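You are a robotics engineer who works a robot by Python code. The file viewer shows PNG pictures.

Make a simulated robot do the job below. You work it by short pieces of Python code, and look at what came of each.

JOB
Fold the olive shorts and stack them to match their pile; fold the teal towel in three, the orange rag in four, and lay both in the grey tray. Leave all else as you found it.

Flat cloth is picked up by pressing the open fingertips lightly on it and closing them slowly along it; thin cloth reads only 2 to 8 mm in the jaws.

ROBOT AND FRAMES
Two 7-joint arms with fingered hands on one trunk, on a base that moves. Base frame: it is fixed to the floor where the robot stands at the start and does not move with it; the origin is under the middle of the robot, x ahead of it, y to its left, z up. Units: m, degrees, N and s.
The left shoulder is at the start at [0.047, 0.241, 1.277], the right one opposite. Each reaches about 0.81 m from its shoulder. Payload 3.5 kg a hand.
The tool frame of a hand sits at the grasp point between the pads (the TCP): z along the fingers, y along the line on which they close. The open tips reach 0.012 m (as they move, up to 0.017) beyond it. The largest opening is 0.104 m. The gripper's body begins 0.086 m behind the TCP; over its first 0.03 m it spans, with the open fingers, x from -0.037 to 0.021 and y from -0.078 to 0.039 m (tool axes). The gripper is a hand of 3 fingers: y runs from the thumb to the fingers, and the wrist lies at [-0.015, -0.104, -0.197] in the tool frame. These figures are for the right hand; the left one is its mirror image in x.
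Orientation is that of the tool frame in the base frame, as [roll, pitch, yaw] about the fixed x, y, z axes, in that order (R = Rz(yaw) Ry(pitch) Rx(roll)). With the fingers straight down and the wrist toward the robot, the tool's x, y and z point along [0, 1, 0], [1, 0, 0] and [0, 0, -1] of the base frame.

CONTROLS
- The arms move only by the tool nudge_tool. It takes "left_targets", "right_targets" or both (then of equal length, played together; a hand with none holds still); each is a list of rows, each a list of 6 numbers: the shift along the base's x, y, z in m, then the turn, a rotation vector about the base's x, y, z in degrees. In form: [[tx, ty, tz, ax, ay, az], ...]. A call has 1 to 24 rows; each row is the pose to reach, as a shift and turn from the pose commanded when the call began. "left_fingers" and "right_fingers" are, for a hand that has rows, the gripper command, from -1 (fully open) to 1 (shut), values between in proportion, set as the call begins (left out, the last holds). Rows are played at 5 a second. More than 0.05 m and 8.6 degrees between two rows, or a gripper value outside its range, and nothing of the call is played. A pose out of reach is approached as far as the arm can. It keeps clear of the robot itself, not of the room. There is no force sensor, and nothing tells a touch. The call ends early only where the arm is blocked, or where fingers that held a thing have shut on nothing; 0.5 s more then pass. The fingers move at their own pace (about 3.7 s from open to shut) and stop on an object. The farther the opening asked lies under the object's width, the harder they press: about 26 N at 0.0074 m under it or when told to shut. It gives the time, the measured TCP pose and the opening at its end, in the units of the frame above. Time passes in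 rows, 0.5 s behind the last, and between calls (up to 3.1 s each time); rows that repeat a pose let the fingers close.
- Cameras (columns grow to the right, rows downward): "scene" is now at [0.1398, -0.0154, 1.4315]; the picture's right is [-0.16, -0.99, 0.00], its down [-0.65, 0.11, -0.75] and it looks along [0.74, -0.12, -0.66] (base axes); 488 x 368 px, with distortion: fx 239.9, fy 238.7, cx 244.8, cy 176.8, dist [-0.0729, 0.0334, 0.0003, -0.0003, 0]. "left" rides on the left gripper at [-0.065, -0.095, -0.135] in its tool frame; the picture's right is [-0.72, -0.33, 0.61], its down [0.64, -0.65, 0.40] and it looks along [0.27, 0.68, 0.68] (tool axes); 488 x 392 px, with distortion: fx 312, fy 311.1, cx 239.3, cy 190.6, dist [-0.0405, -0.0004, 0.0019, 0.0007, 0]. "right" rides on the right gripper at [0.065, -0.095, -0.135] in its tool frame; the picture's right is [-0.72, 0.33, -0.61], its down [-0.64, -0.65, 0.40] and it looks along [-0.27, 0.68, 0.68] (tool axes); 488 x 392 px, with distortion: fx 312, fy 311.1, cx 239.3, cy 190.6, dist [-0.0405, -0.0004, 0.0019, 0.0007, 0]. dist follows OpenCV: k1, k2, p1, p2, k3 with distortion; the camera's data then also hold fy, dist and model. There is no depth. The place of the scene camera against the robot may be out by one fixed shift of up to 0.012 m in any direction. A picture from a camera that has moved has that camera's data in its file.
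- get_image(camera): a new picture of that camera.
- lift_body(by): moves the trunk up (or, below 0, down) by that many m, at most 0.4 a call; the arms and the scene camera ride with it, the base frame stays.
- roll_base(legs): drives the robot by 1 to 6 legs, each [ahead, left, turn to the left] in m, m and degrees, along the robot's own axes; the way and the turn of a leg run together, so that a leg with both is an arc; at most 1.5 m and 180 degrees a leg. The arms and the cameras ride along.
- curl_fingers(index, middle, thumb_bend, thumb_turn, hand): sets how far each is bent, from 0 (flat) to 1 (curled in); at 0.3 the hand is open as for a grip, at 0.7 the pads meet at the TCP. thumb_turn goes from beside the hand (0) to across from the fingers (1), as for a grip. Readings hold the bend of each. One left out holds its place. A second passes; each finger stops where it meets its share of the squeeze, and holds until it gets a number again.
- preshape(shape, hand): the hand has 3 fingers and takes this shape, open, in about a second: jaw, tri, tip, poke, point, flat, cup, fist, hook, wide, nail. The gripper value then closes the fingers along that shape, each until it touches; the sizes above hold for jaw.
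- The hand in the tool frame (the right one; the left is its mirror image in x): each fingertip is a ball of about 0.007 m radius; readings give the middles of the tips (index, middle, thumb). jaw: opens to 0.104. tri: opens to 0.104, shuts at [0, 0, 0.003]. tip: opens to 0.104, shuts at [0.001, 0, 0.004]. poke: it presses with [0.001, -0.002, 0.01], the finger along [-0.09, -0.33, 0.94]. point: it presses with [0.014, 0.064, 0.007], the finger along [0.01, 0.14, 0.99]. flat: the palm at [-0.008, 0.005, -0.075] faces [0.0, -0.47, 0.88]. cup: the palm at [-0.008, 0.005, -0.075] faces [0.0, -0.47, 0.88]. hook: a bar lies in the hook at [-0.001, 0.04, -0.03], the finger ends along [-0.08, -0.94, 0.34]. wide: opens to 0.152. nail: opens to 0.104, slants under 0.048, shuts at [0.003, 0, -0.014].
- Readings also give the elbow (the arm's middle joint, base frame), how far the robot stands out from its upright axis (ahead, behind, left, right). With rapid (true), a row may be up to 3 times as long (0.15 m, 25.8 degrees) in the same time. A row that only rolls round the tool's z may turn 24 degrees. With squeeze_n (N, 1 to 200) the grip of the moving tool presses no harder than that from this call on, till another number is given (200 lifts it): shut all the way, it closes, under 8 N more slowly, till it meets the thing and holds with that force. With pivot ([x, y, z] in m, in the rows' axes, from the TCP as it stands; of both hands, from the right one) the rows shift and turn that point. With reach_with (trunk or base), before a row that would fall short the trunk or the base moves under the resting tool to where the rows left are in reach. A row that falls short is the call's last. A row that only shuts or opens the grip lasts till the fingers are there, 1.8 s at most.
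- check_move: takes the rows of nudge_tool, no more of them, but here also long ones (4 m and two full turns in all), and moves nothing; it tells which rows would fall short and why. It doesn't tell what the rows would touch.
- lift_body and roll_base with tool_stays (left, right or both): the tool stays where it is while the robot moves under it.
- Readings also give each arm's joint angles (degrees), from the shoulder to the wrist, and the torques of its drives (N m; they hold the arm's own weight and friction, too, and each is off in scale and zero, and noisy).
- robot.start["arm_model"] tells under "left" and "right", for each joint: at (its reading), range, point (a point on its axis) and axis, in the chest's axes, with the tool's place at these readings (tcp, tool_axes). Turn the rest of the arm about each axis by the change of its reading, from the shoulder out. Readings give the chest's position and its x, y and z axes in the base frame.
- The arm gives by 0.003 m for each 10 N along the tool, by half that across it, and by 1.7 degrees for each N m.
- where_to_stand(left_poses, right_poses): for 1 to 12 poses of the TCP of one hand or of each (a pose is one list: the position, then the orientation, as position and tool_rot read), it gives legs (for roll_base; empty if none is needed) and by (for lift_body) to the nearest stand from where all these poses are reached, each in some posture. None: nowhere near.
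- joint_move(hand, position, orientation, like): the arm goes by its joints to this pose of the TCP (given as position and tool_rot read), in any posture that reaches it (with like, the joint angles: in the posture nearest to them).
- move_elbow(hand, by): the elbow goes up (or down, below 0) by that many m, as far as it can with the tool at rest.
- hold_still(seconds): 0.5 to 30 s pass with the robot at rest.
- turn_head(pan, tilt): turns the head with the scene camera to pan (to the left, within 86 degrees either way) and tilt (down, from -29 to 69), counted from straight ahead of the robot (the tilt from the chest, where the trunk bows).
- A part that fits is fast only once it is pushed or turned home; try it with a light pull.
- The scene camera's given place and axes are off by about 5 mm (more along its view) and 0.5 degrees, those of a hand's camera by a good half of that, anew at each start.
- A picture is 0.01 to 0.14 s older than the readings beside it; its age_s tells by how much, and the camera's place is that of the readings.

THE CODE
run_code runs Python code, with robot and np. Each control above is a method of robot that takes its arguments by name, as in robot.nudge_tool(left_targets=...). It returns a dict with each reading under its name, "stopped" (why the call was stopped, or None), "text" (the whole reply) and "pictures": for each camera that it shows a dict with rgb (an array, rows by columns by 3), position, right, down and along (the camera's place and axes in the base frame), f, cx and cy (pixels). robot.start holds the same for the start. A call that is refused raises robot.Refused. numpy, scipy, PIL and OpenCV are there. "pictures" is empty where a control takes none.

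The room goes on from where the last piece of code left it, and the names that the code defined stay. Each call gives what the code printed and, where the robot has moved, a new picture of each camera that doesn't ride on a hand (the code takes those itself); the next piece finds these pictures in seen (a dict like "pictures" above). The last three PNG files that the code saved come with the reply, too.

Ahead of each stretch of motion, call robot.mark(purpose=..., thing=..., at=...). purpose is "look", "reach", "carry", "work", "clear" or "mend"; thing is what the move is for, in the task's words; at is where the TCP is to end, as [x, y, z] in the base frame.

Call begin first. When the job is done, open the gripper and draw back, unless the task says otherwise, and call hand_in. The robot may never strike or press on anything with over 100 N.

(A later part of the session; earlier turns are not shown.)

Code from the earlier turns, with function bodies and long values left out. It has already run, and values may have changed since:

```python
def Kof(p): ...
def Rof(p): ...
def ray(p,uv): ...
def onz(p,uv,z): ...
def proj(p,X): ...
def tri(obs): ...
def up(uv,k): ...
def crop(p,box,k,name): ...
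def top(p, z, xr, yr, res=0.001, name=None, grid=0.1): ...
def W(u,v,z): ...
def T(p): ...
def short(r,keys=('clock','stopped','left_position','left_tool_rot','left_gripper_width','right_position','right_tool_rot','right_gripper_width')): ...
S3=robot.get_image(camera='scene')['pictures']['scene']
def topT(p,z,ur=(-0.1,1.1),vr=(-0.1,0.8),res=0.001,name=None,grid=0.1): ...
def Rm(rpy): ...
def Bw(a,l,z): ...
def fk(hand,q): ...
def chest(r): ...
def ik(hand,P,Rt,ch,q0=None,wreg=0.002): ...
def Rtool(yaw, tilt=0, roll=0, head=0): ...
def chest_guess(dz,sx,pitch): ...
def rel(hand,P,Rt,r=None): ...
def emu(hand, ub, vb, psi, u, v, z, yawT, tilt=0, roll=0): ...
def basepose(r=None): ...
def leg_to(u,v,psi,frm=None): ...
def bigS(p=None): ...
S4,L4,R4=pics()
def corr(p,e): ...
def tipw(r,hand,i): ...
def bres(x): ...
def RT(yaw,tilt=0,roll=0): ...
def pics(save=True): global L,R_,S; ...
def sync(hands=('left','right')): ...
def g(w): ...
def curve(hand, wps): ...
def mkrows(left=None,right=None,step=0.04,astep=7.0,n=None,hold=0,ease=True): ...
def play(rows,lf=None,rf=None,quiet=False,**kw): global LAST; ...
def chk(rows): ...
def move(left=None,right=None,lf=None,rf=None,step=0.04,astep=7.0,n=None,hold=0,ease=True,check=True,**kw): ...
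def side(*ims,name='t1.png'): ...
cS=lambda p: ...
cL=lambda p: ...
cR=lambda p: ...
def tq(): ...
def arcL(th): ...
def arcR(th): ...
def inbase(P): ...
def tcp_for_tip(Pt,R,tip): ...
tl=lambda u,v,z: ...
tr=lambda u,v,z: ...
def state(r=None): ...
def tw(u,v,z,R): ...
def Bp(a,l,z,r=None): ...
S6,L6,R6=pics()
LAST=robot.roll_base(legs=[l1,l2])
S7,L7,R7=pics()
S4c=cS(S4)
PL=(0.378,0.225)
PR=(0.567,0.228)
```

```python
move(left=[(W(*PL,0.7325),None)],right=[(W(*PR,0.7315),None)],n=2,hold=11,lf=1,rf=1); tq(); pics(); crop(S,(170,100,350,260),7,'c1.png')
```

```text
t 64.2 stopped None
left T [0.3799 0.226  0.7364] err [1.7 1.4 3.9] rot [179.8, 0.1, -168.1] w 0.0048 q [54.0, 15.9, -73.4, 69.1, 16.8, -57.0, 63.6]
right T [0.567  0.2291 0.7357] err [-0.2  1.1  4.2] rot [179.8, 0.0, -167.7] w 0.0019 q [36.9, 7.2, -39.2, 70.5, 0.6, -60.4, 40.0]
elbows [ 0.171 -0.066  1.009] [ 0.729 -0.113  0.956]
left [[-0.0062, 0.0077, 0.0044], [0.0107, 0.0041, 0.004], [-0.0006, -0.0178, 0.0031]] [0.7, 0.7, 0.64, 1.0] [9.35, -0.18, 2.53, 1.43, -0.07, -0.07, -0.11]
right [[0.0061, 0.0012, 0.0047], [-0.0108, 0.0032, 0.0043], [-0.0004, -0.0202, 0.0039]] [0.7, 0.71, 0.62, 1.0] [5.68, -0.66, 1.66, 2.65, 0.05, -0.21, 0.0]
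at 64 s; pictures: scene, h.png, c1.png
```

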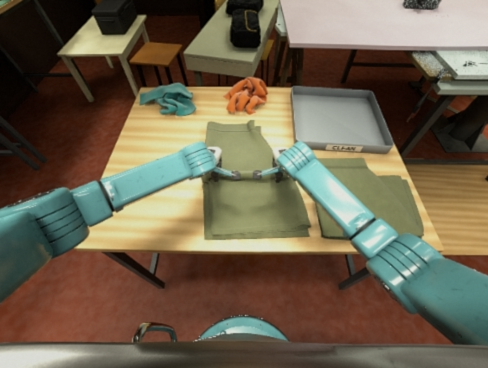

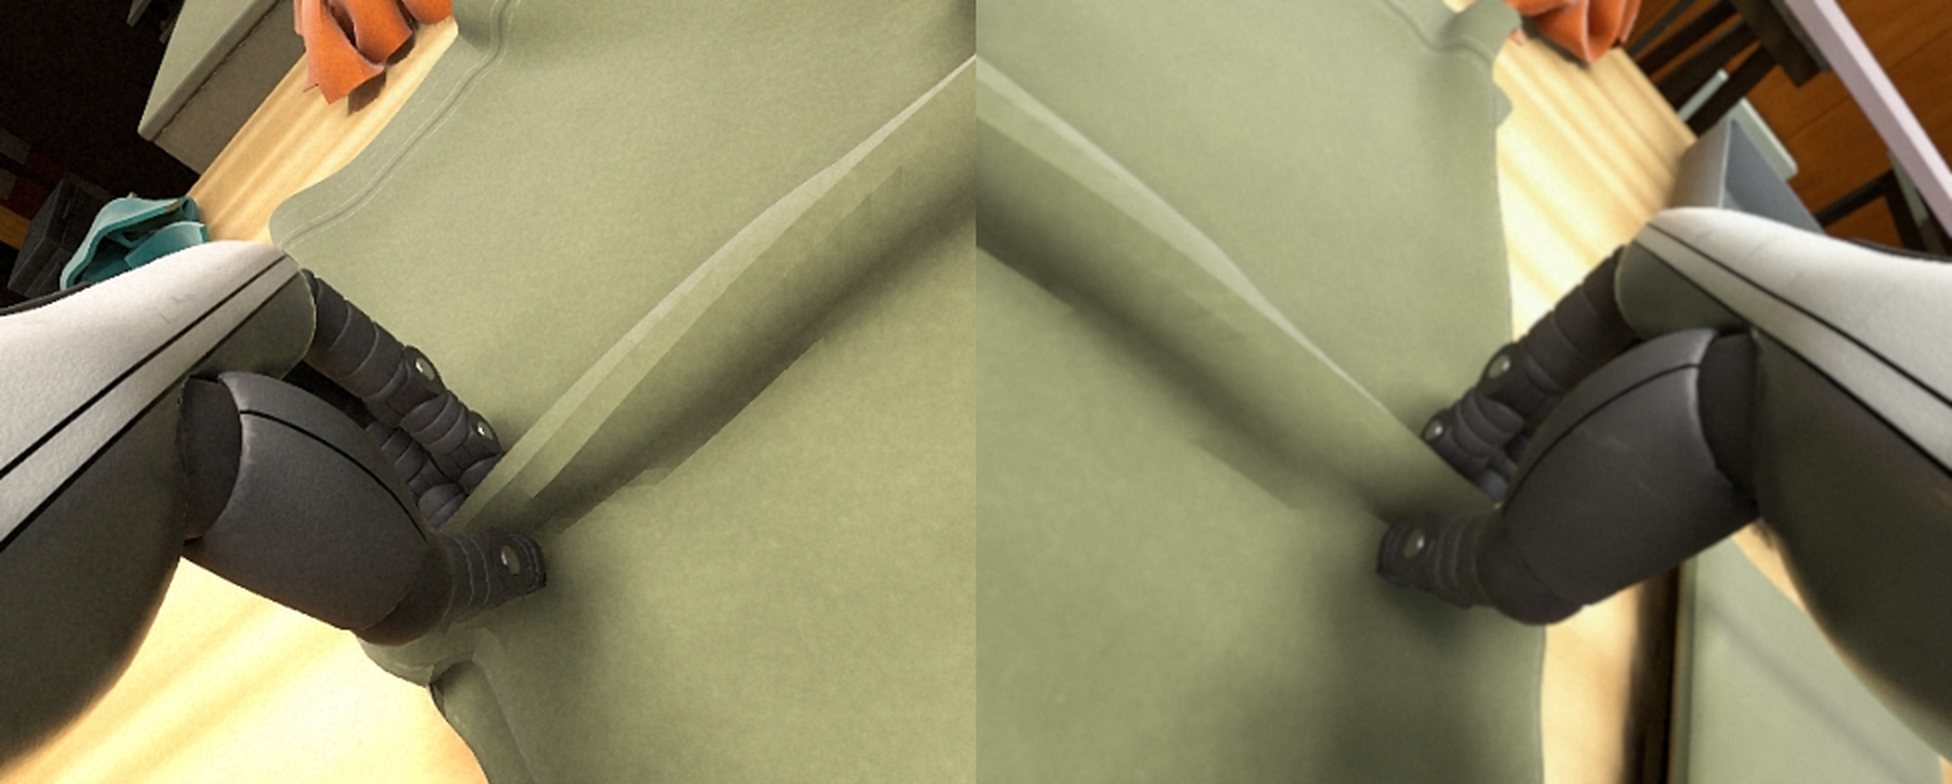

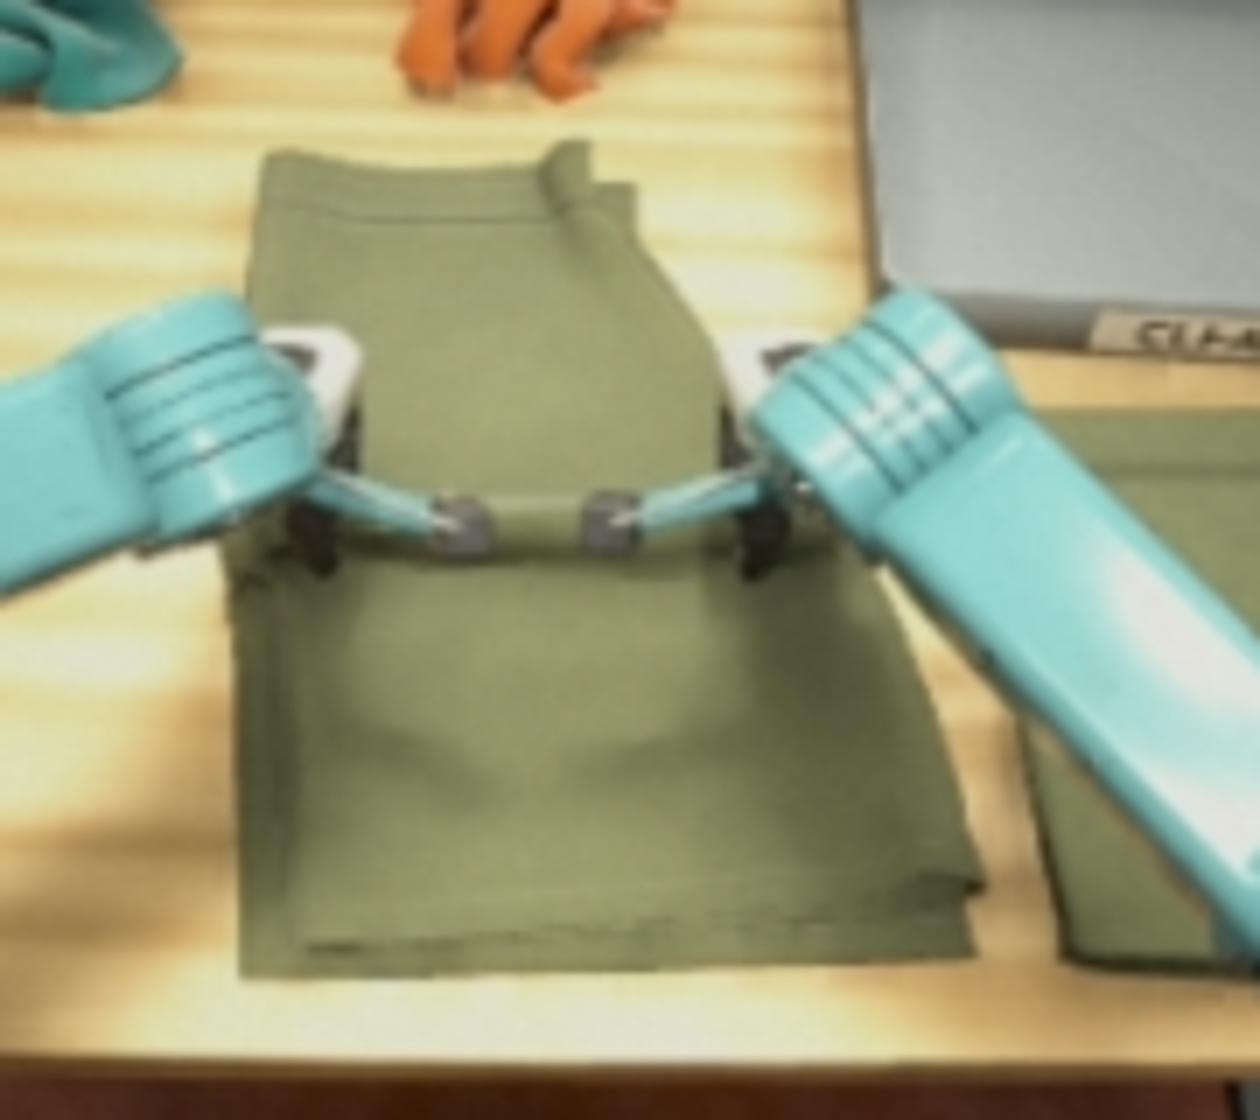

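```python
robot.mark(purpose='work',thing='olive shorts: lift at the fold line so they fold across',at=list(W(PR[0],0.23,1.03)))
move(left=[(W(PL[0],0.225,0.84),RT(90,3))],right=[(W(PR[0],0.228,0.84),RT(90,3))],step=0.022); tq(); pics(); crop(S,(170,80,350,260),7,'c1.png')
```

```text
t 66.2 stopped None
left T [0.3789 0.2248 0.8402] err [0.9 0.  0.2] rot [177.3, 0.1, -167.6] w 0.0 q [59.9, 22.4, -70.7, 88.7, 20.8, -72.3, 64.3]
right T [0.5678 0.2279 0.8398] err [ 0.8  0.  -0.2] rot [177.2, 0.1, -168.0] w 0.0 q [40.9, 12.5, -40.7, 90.0, 5.1, -77.7, 41.5]
elbows [ 0.136 -0.053  1.039] [ 0.756 -0.097  0.971]
left [[-0.0077, 0.0046, 0.0034], [0.0105, 0.0036, 0.0042], [0.0001, -0.0131, 0.0037]] [0.71, 0.71, 0.66, 1.0] [14.02, -0.18, 5.33, 2.08, -0.74, 0.23, -0.03]
right [[0.0061, 0.0012, 0.0047], [-0.0054, 0.004, 0.0035], [-0.0002, -0.0174, 0.003]] [0.7, 0.7, 0.63, 1.0] [9.95, -0.84, 4.74, 5.0, -0.51, 0.35, 0.01]
at 66 s; pictures: scene, h.png, c1.png
```

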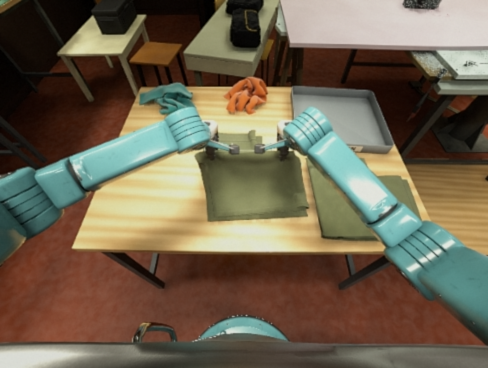

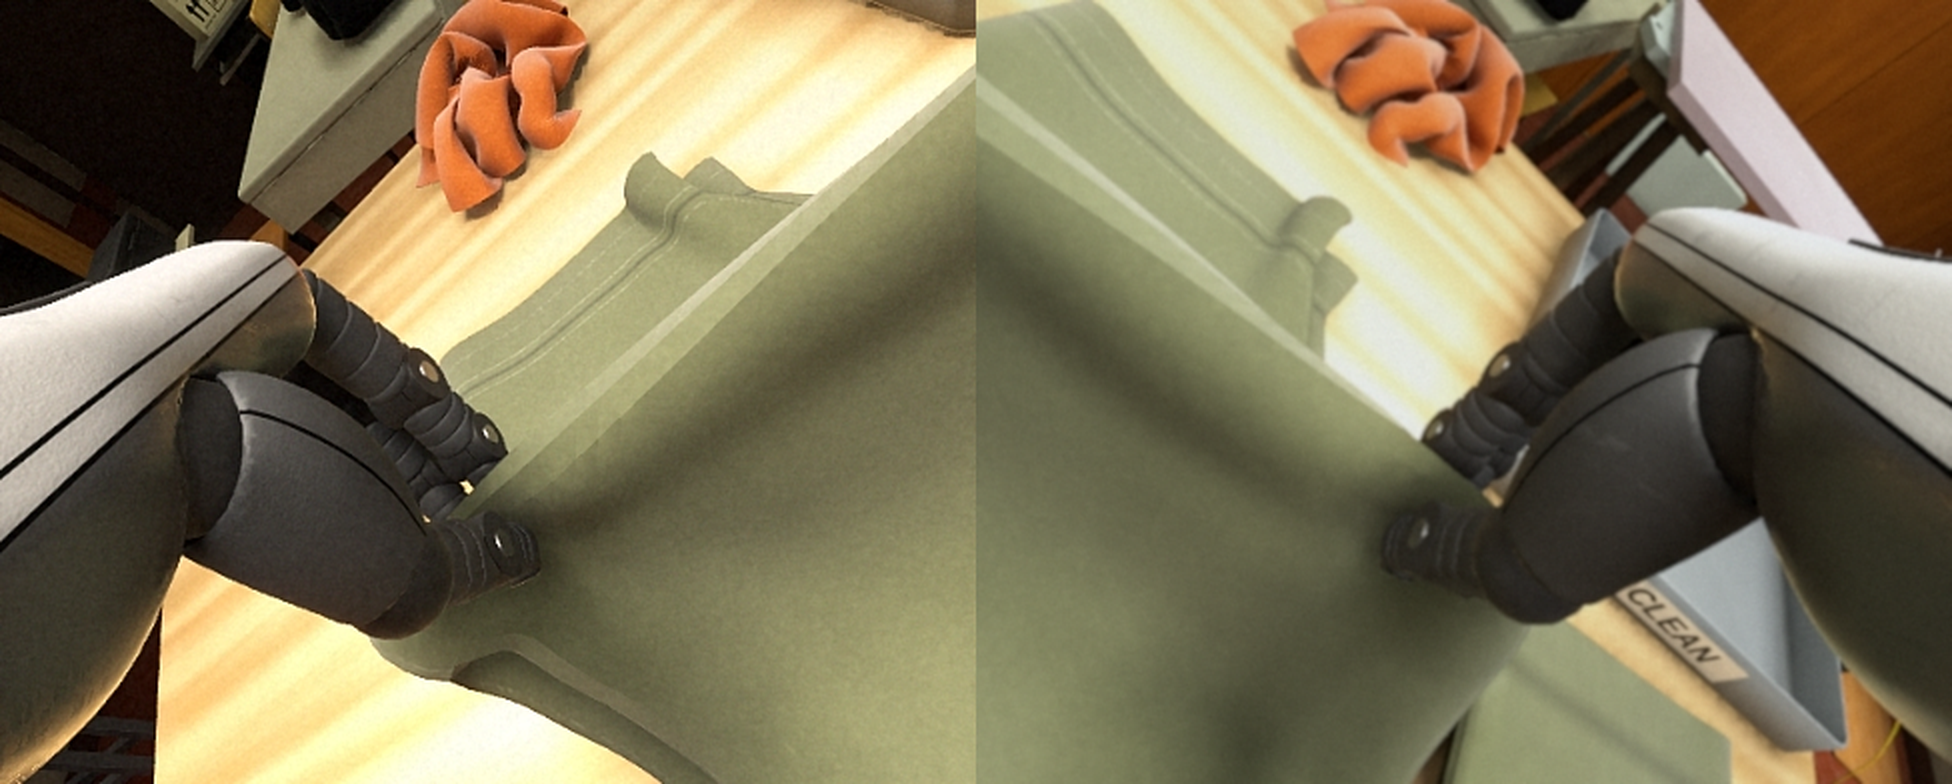

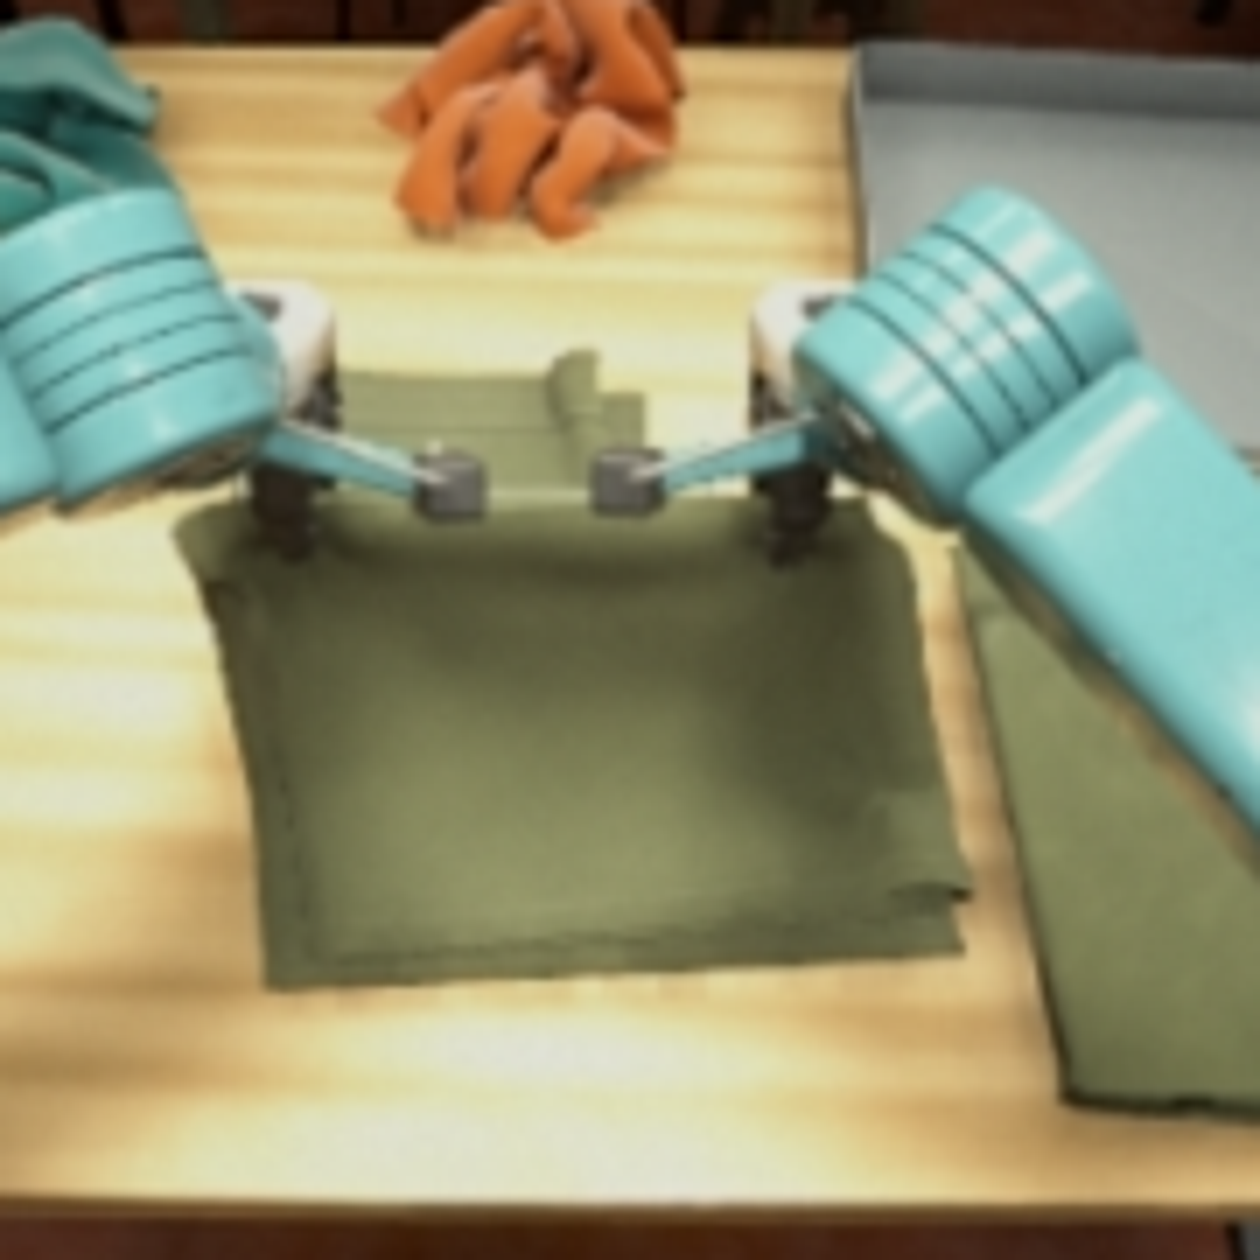

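```python
r=move(left=[(W(PL[0],0.24,0.98),RT(90,10)),(W(PL[0],0.35,1.06),RT(90,20))],right=[(W(PR[0],0.243,0.98),RT(90,10)),(W(PR[0],0.353,1.06),RT(90,20))],step=0.028)
pics(); print(LAST['left_gripper_width'],LAST['right_gripper_width']); bigS()
```

```text
t 69.1 stopped None
left T [0.3791 0.3502 1.0598] err [ 1.   0.4 -0.2] rot [160.4, -0.2, -167.7] w 0.0 q [81.1, 16.0, -62.7, 76.3, 24.1, -71.4, 52.9]
right T [0.5677 0.3529 1.0597] err [ 0.7  0.1 -0.3] rot [160.1, 0.1, -167.8] w 0.0 q [68.0, 8.8, -38.4, 78.3, 9.0, -76.6, 36.4]
elbows [1.670e-01 1.000e-03 1.137e+00] [ 0.736 -0.008  1.08 ]
0.0 0.0
at 69 s; pictures: scene, h.png, s1.png
```

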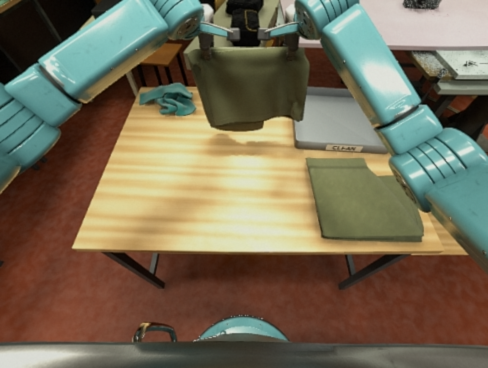

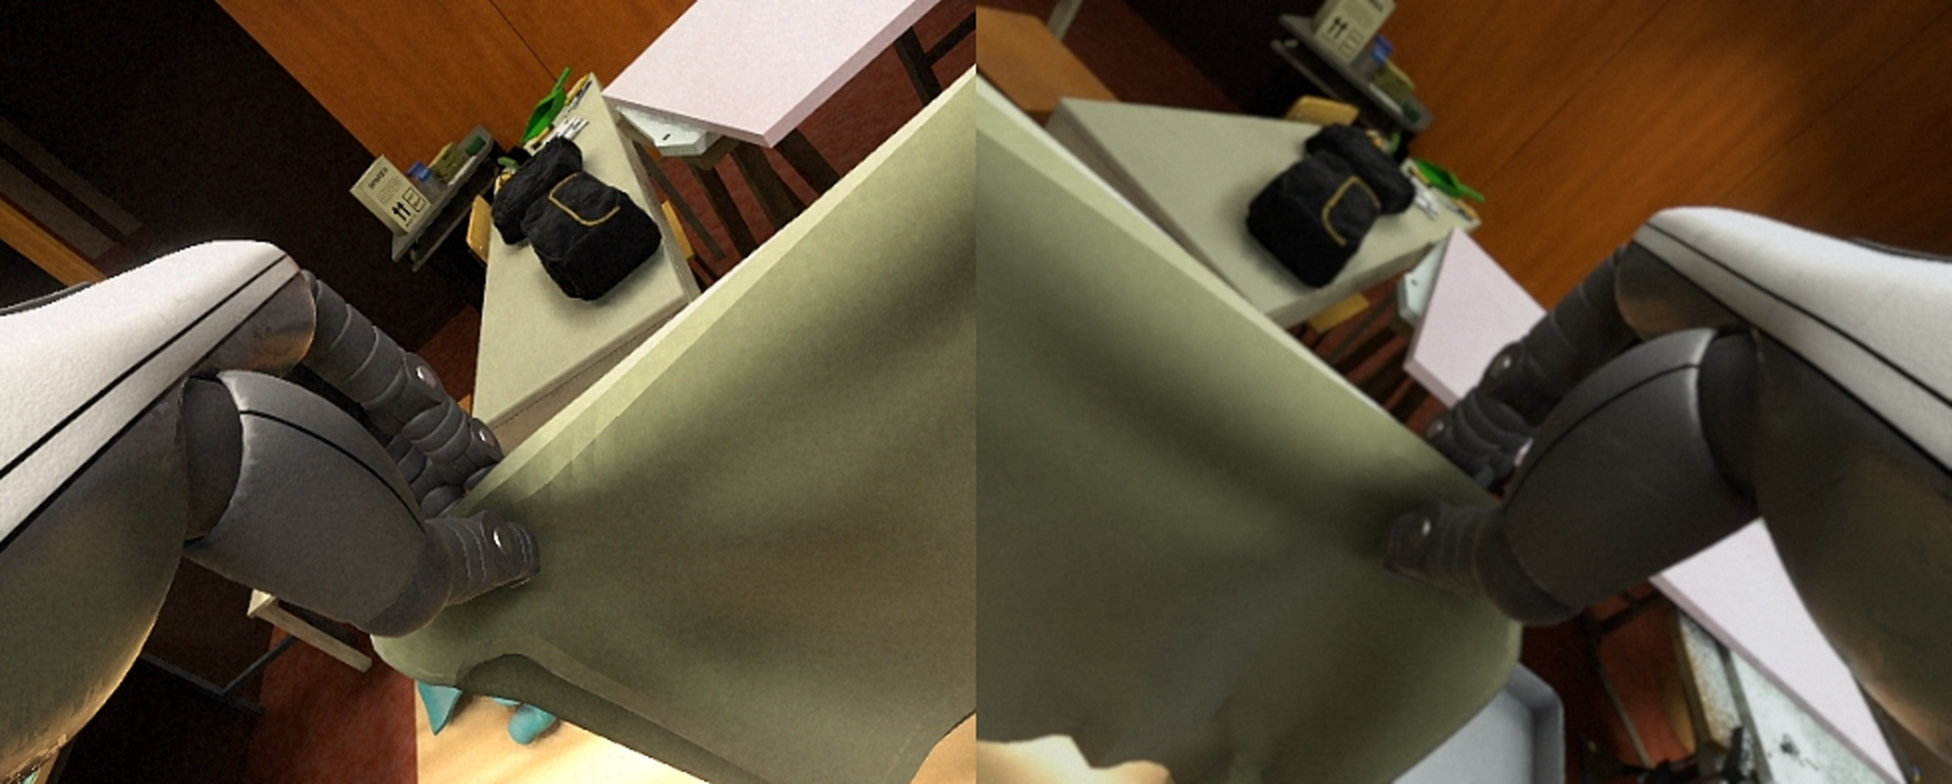

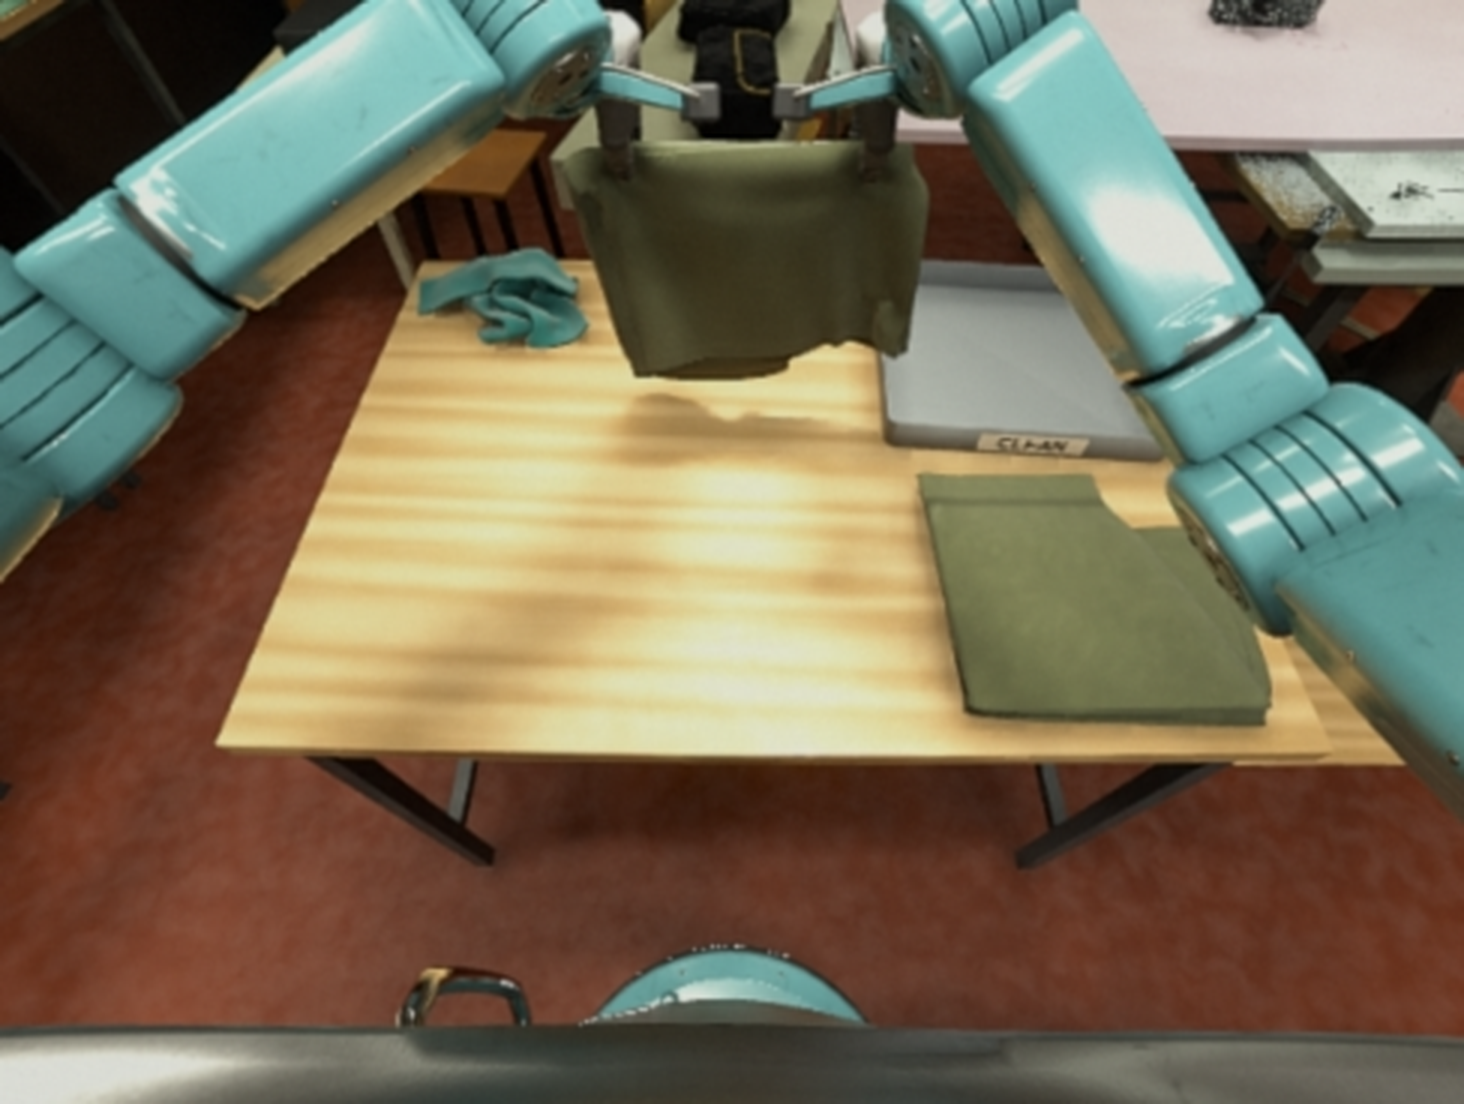

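```python
robot.mark(purpose='carry',thing='olive shorts to their pile',at=list(W(PR[0]+0.345,0.05,0.785)))
ub,vb,ps=basepose()
LAST=robot.roll_base(legs=[leg_to(ub+0.345,vb-0.035,ps)]); sync(); state(); print(basepose())
S8,L8,R8=pics(); bigS(); topT(S,0.75,(0.55,1.1),(-0.05,0.55),0.0006,name='t1.png',grid=0.05);
```

```text
t 71.9 stopped None
left T [0.7239 0.3153 1.0599] err [0. 0. 0.] rot [160.3, -0.3, -167.7] w 0.0 q [81.0, 16.0, -62.7, 76.3, 24.1, -71.4, 53.0]
right T [0.9124 0.3182 1.0592] err [0. 0. 0.] rot [160.1, 0.1, -167.8] w 0.0 q [68.0, 8.8, -38.4, 78.3, 9.0, -76.4, 36.5]
elbows [ 0.513 -0.034  1.137] [ 1.08  -0.043  1.08 ]
(np.float64(0.8149631860854082), np.float64(-0.38870037988857226), np.float64(90.5))
at 72 s; pictures: scene, h.png, s1.png, t1.png
```

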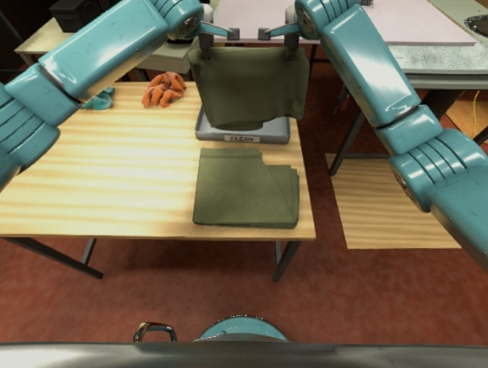

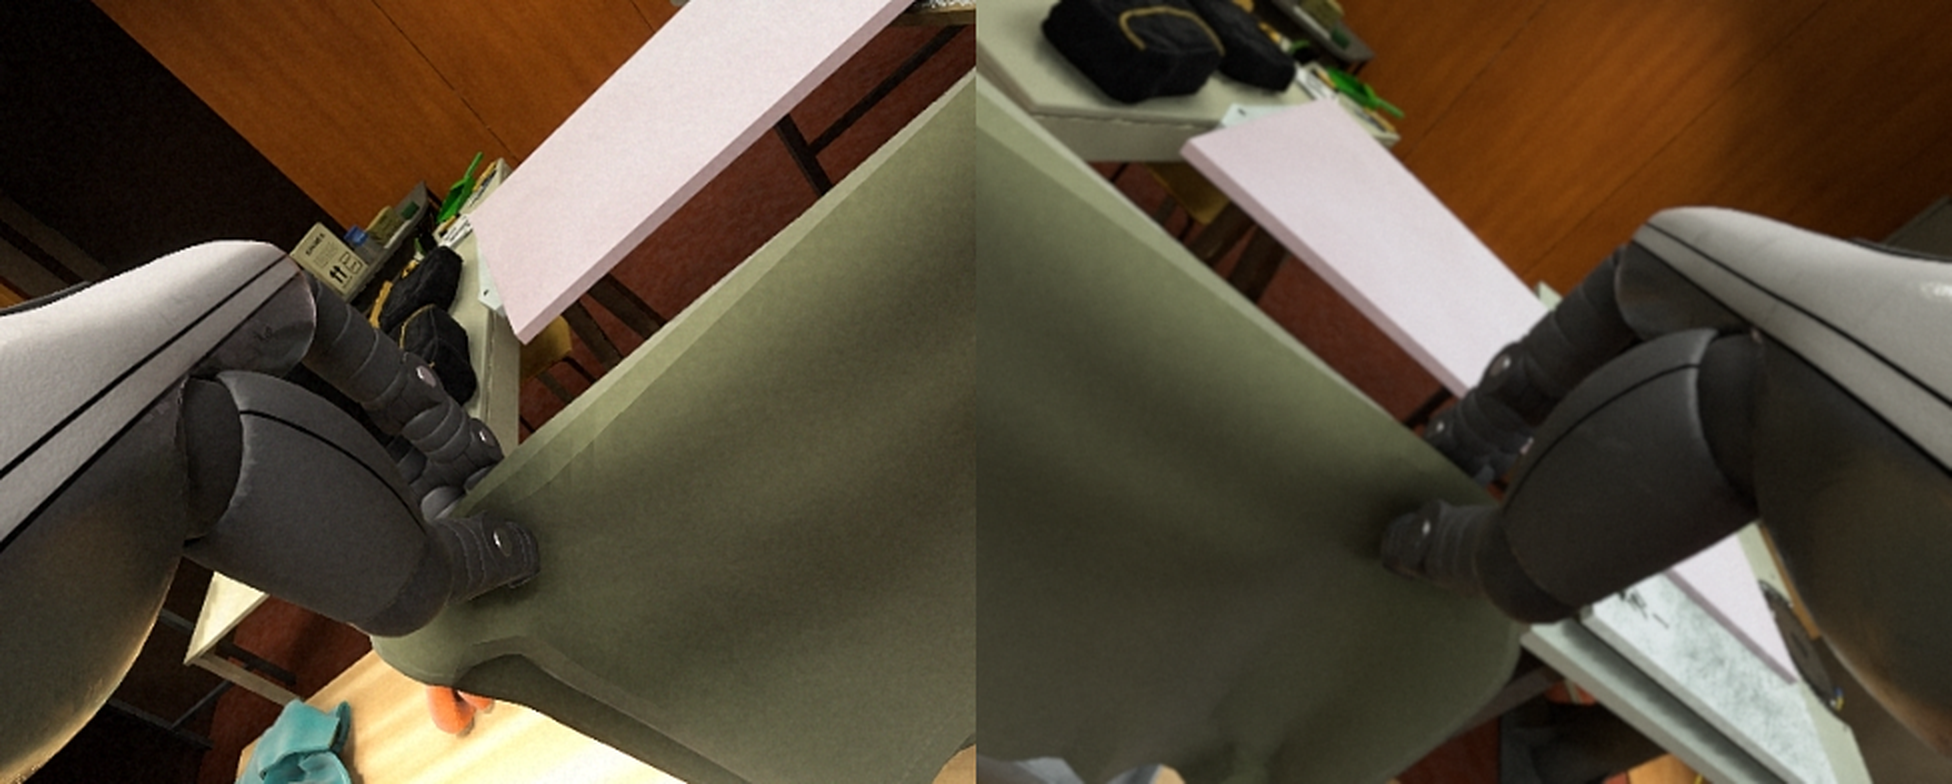

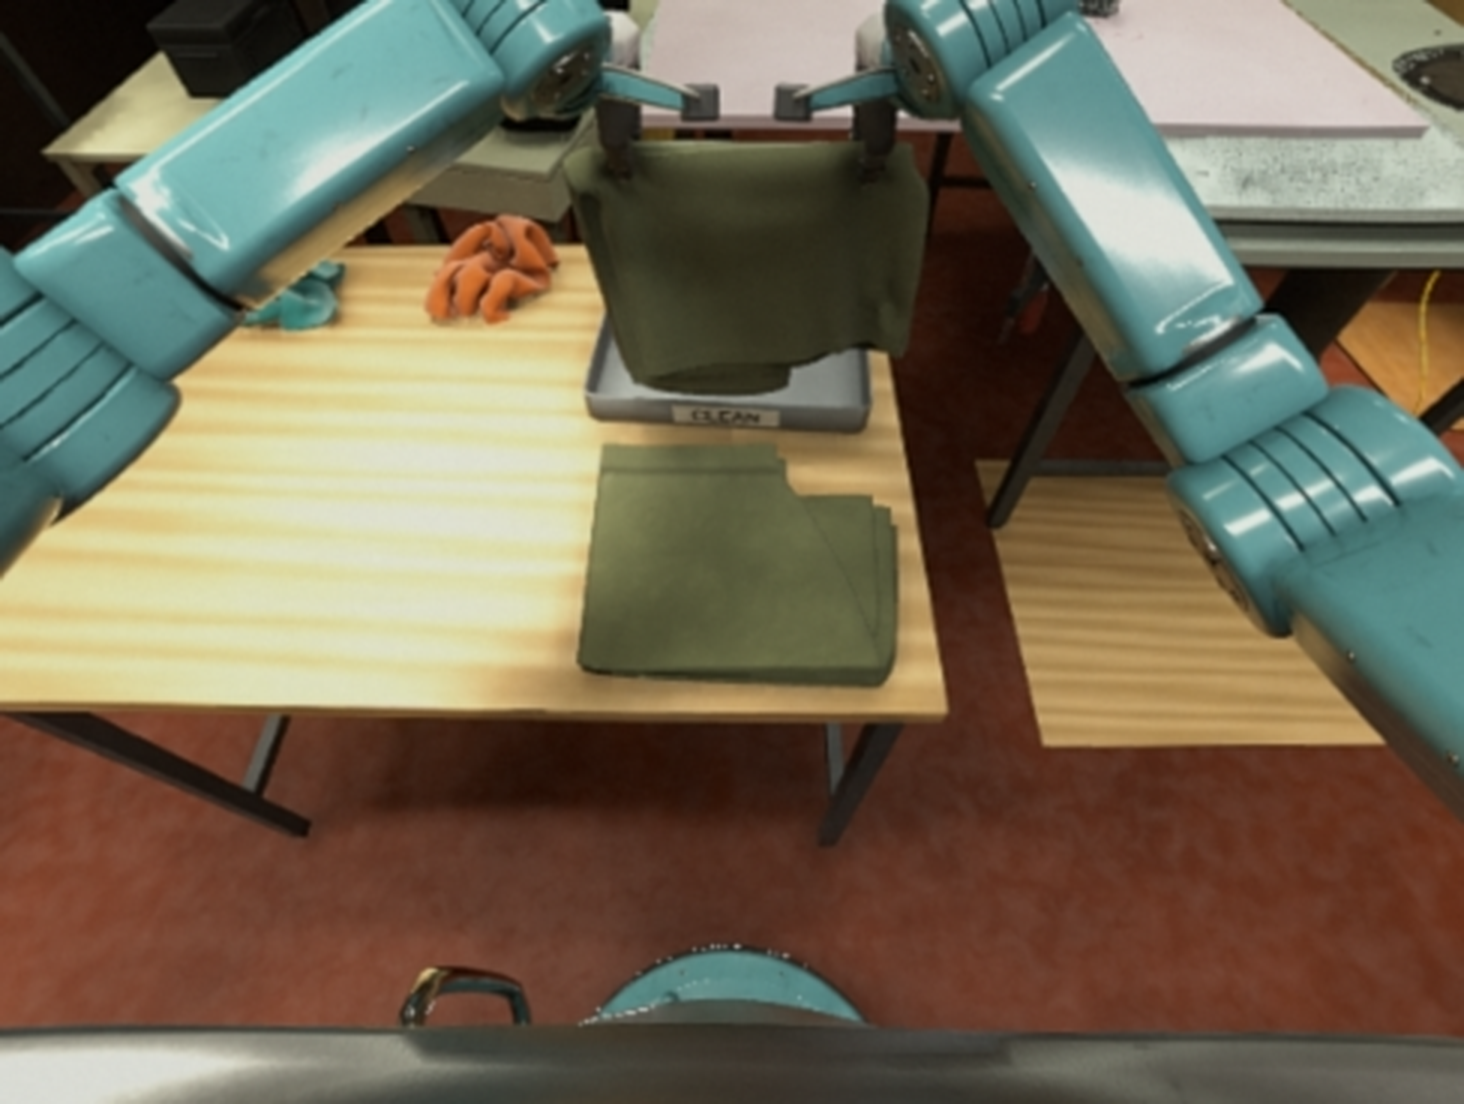

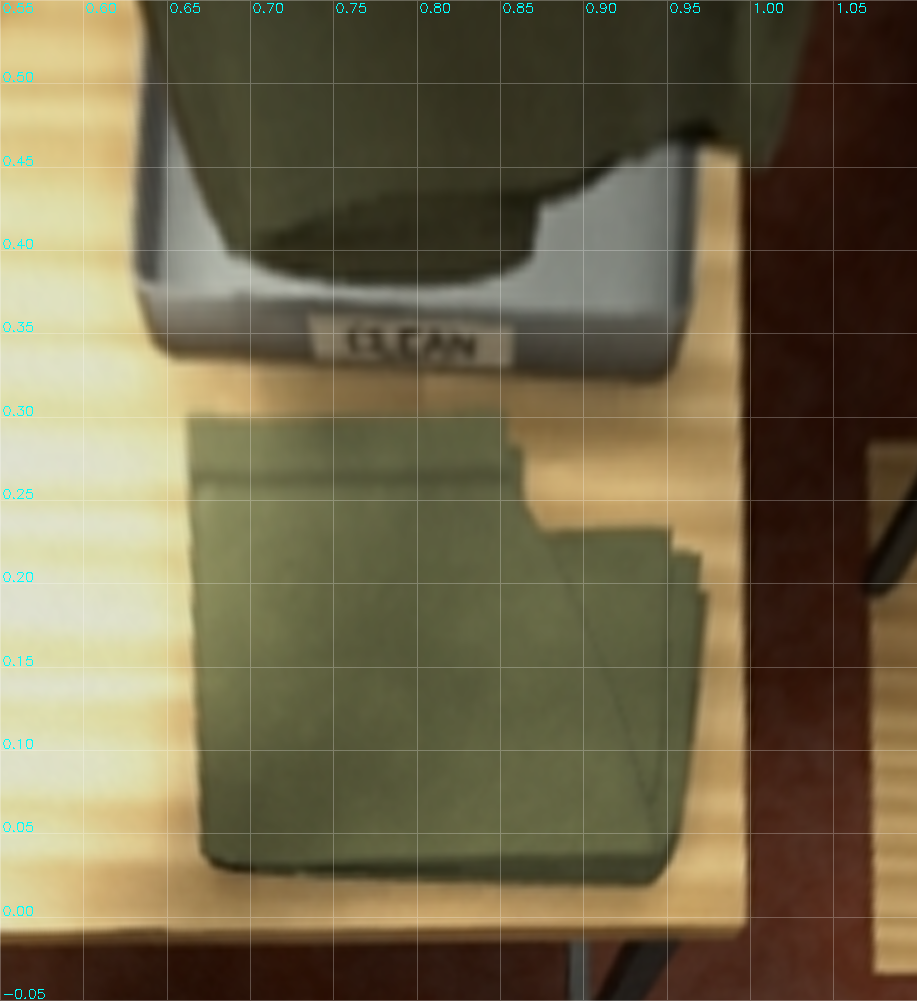

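```python
uL,uR=0.718,0.9065
def both(pts): return dict(left=[(W(uL,v,z),RT(90,t)) for v,z,t in pts],right=[(W(uR,v+0.003,z),RT(90,t)) for v,z,t in pts])
full=[(0.385,1.045,28),(0.39,1.0,30),(0.34,0.968,31),(0.28,0.946,33),(0.22,0.934,36),(0.15,0.905,40),(0.09,0.85,45),(0.055,0.787,50)]
chk(mkrows(**both(full),step=0.045))
move(**both(full[:5]),step=0.022)
pics(); bigS()
```

```text
15 rows: every row is in reach
left fingertips at the last pose, as now bent (base frame): [[1.358, -0.664, 0.788], [1.341, -0.667, 0.787], [1.355, -0.677, 0.775]]
right fingertips at the last pose, as now bent (base frame): [[1.53, -0.625, 0.786], [1.542, -0.621, 0.787], [1.539, -0.636, 0.773]]
t 77.8 stopped None
left T [0.7186 0.2196 0.9336] err [ 0.7 -0.3 -0.4] rot [144.4, 0.2, -168.1] w 0.0 q [53.4, 27.4, -69.0, 103.5, -16.3, -68.9, 76.4]
right T [0.9065 0.2225 0.9335] err [ 0.1 -0.5 -0.5] rot [144.1, 0.0, -168.0] w 0.0 q [34.8, 16.3, -44.1, 103.6, -24.1, -62.6, 54.7]
elbows [ 0.457 -0.115  1.021] [ 1.119 -0.16   0.956]
at 78 s; pictures: scene, h.png, s1.png
```

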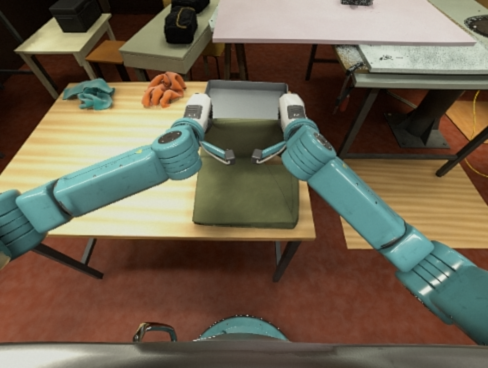

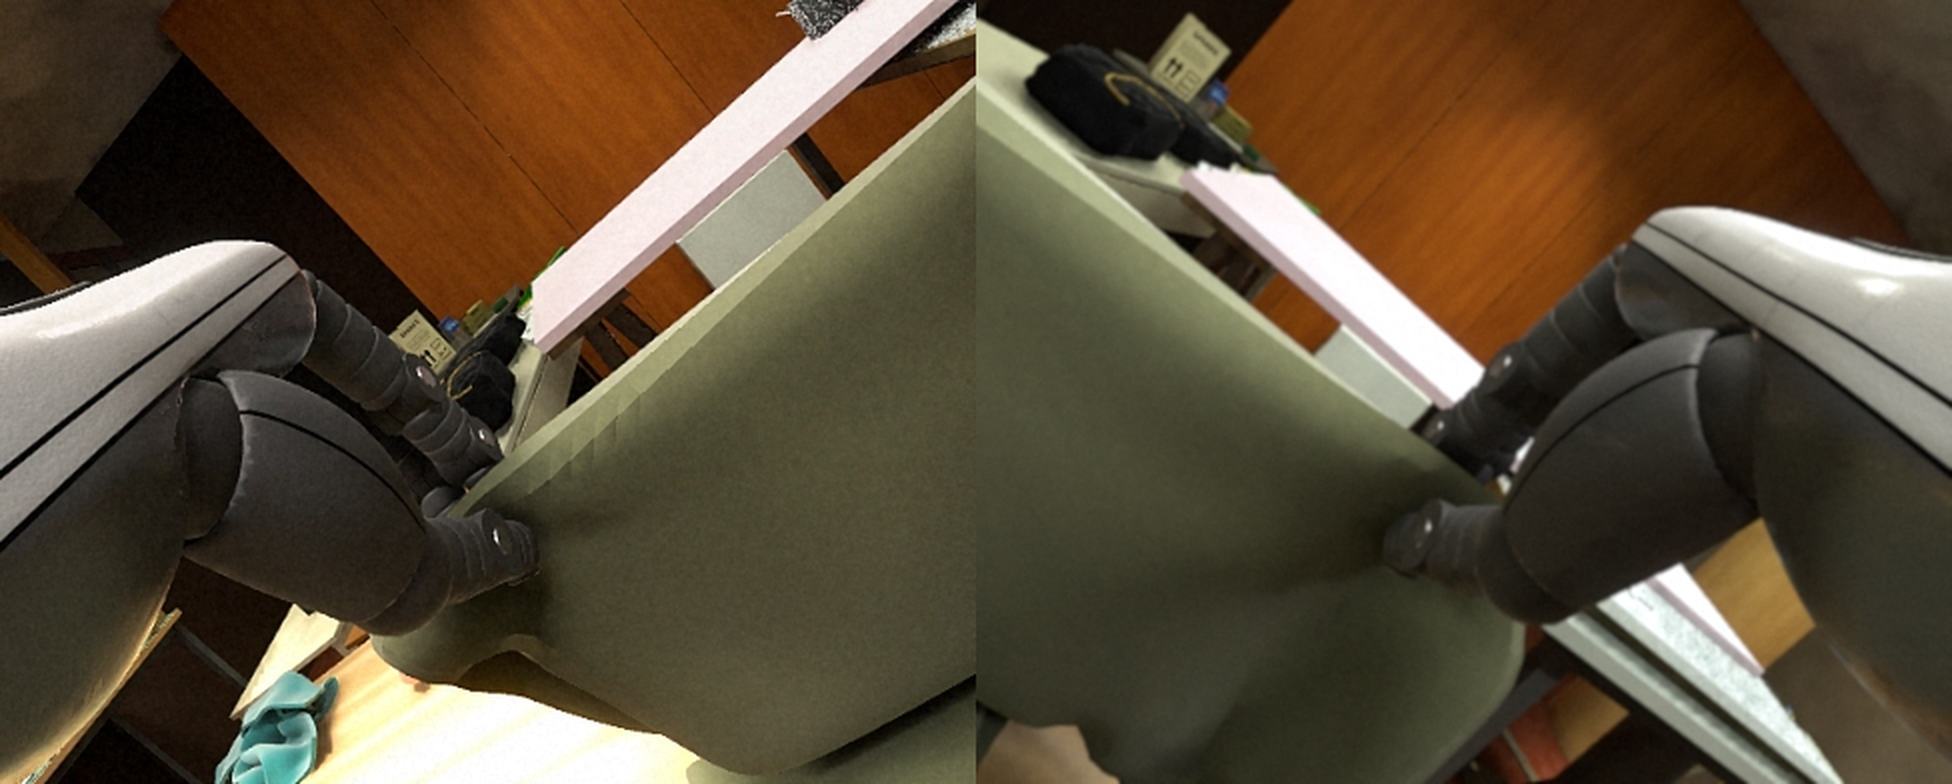

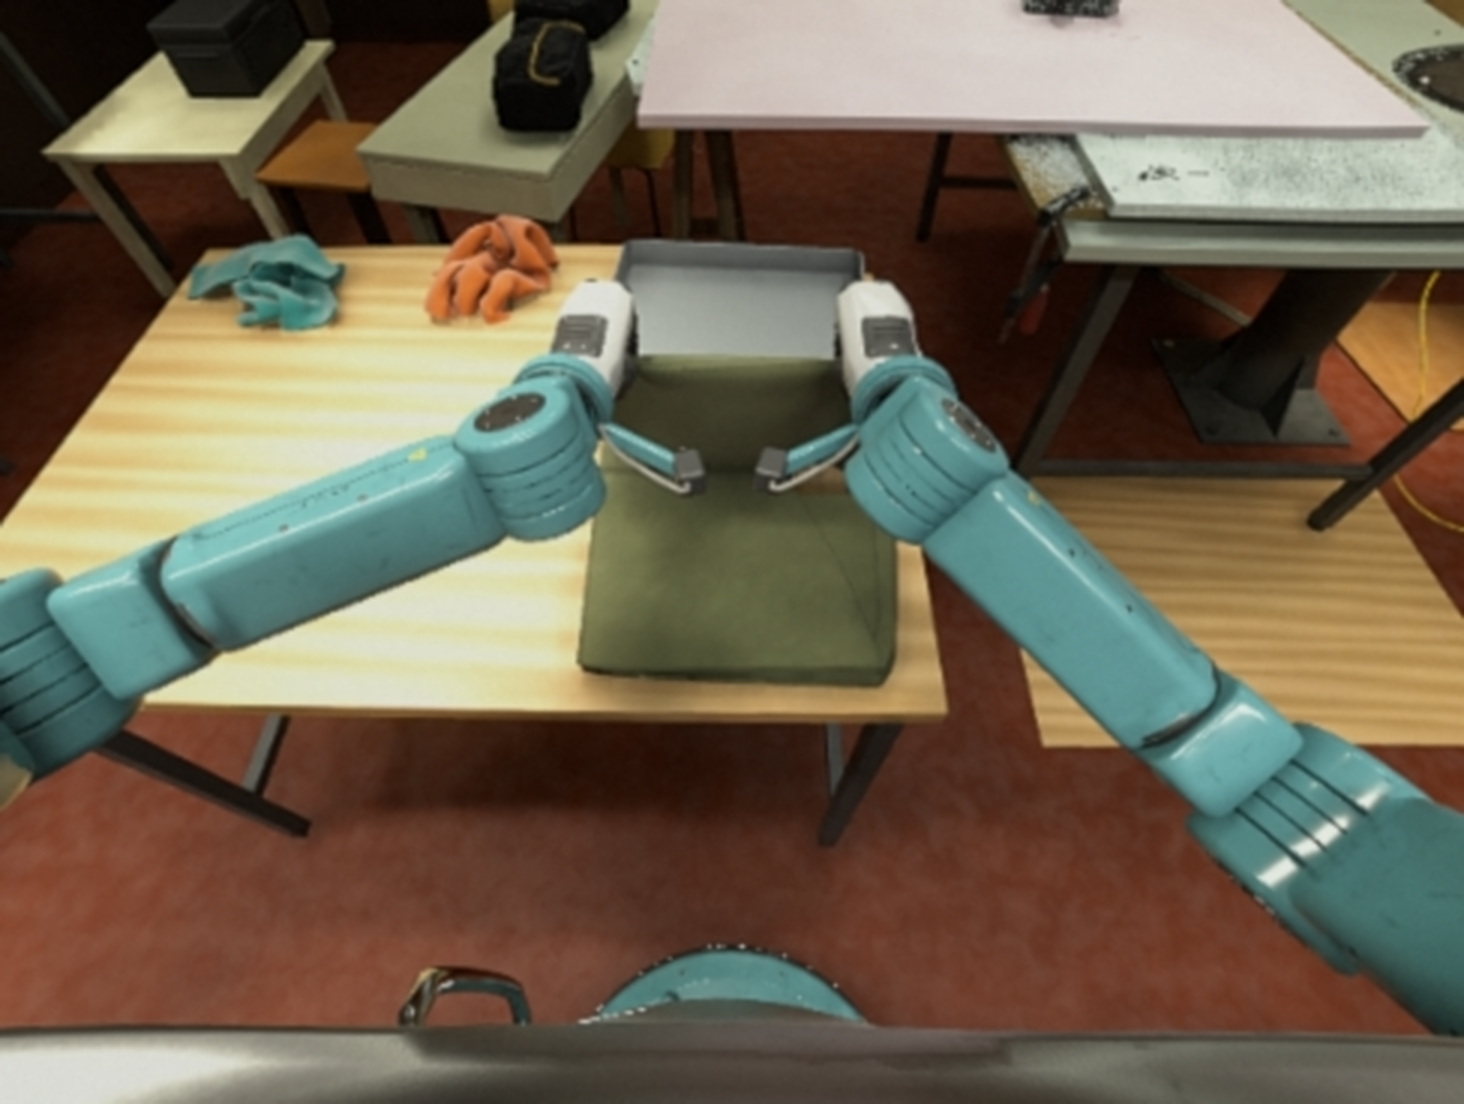

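```python
move(**both([(0.15,0.895,40),(0.095,0.845,45),(0.057,0.790,50)]),step=0.022)
pics(); bigS(); tq()
```

```text
t 81.5 stopped None
left T [0.7188 0.0565 0.7903] err [ 0.9 -0.3  0.3] rot [130.2, 0.0, -167.9] w 0.0 q [26.9, 28.8, -85.3, 98.6, -67.6, -77.1, 107.0]
right T [0.9065 0.0597 0.7898] err [ 0.1 -0.3 -0.2] rot [130.2, 0.0, -167.8] w 0.0 q [5.1, 21.3, -55.9, 98.2, -82.9, -56.8, 100.6]
elbows [ 0.454 -0.228  0.946] [ 1.143 -0.31   0.917]
left [[-0.0054, 0.0051, 0.0042], [0.0106, 0.004, 0.0047], [-0.0003, -0.012, 0.0031]] [0.7, 0.7, 0.66, 1.0] [6.21, 1.47, 2.74, 3.9, -0.92, -0.28, 0.03]
right [[0.0066, 0.0022, 0.0039], [-0.0065, 0.005, 0.0046], [-0.001, -0.0152, 0.0026]] [0.7, 0.7, 0.63, 1.0] [2.96, -0.53, 1.67, 5.61, -0.82, -0.23, 0.07]
at 82 s; pictures: scene, h.png, s1.png
```

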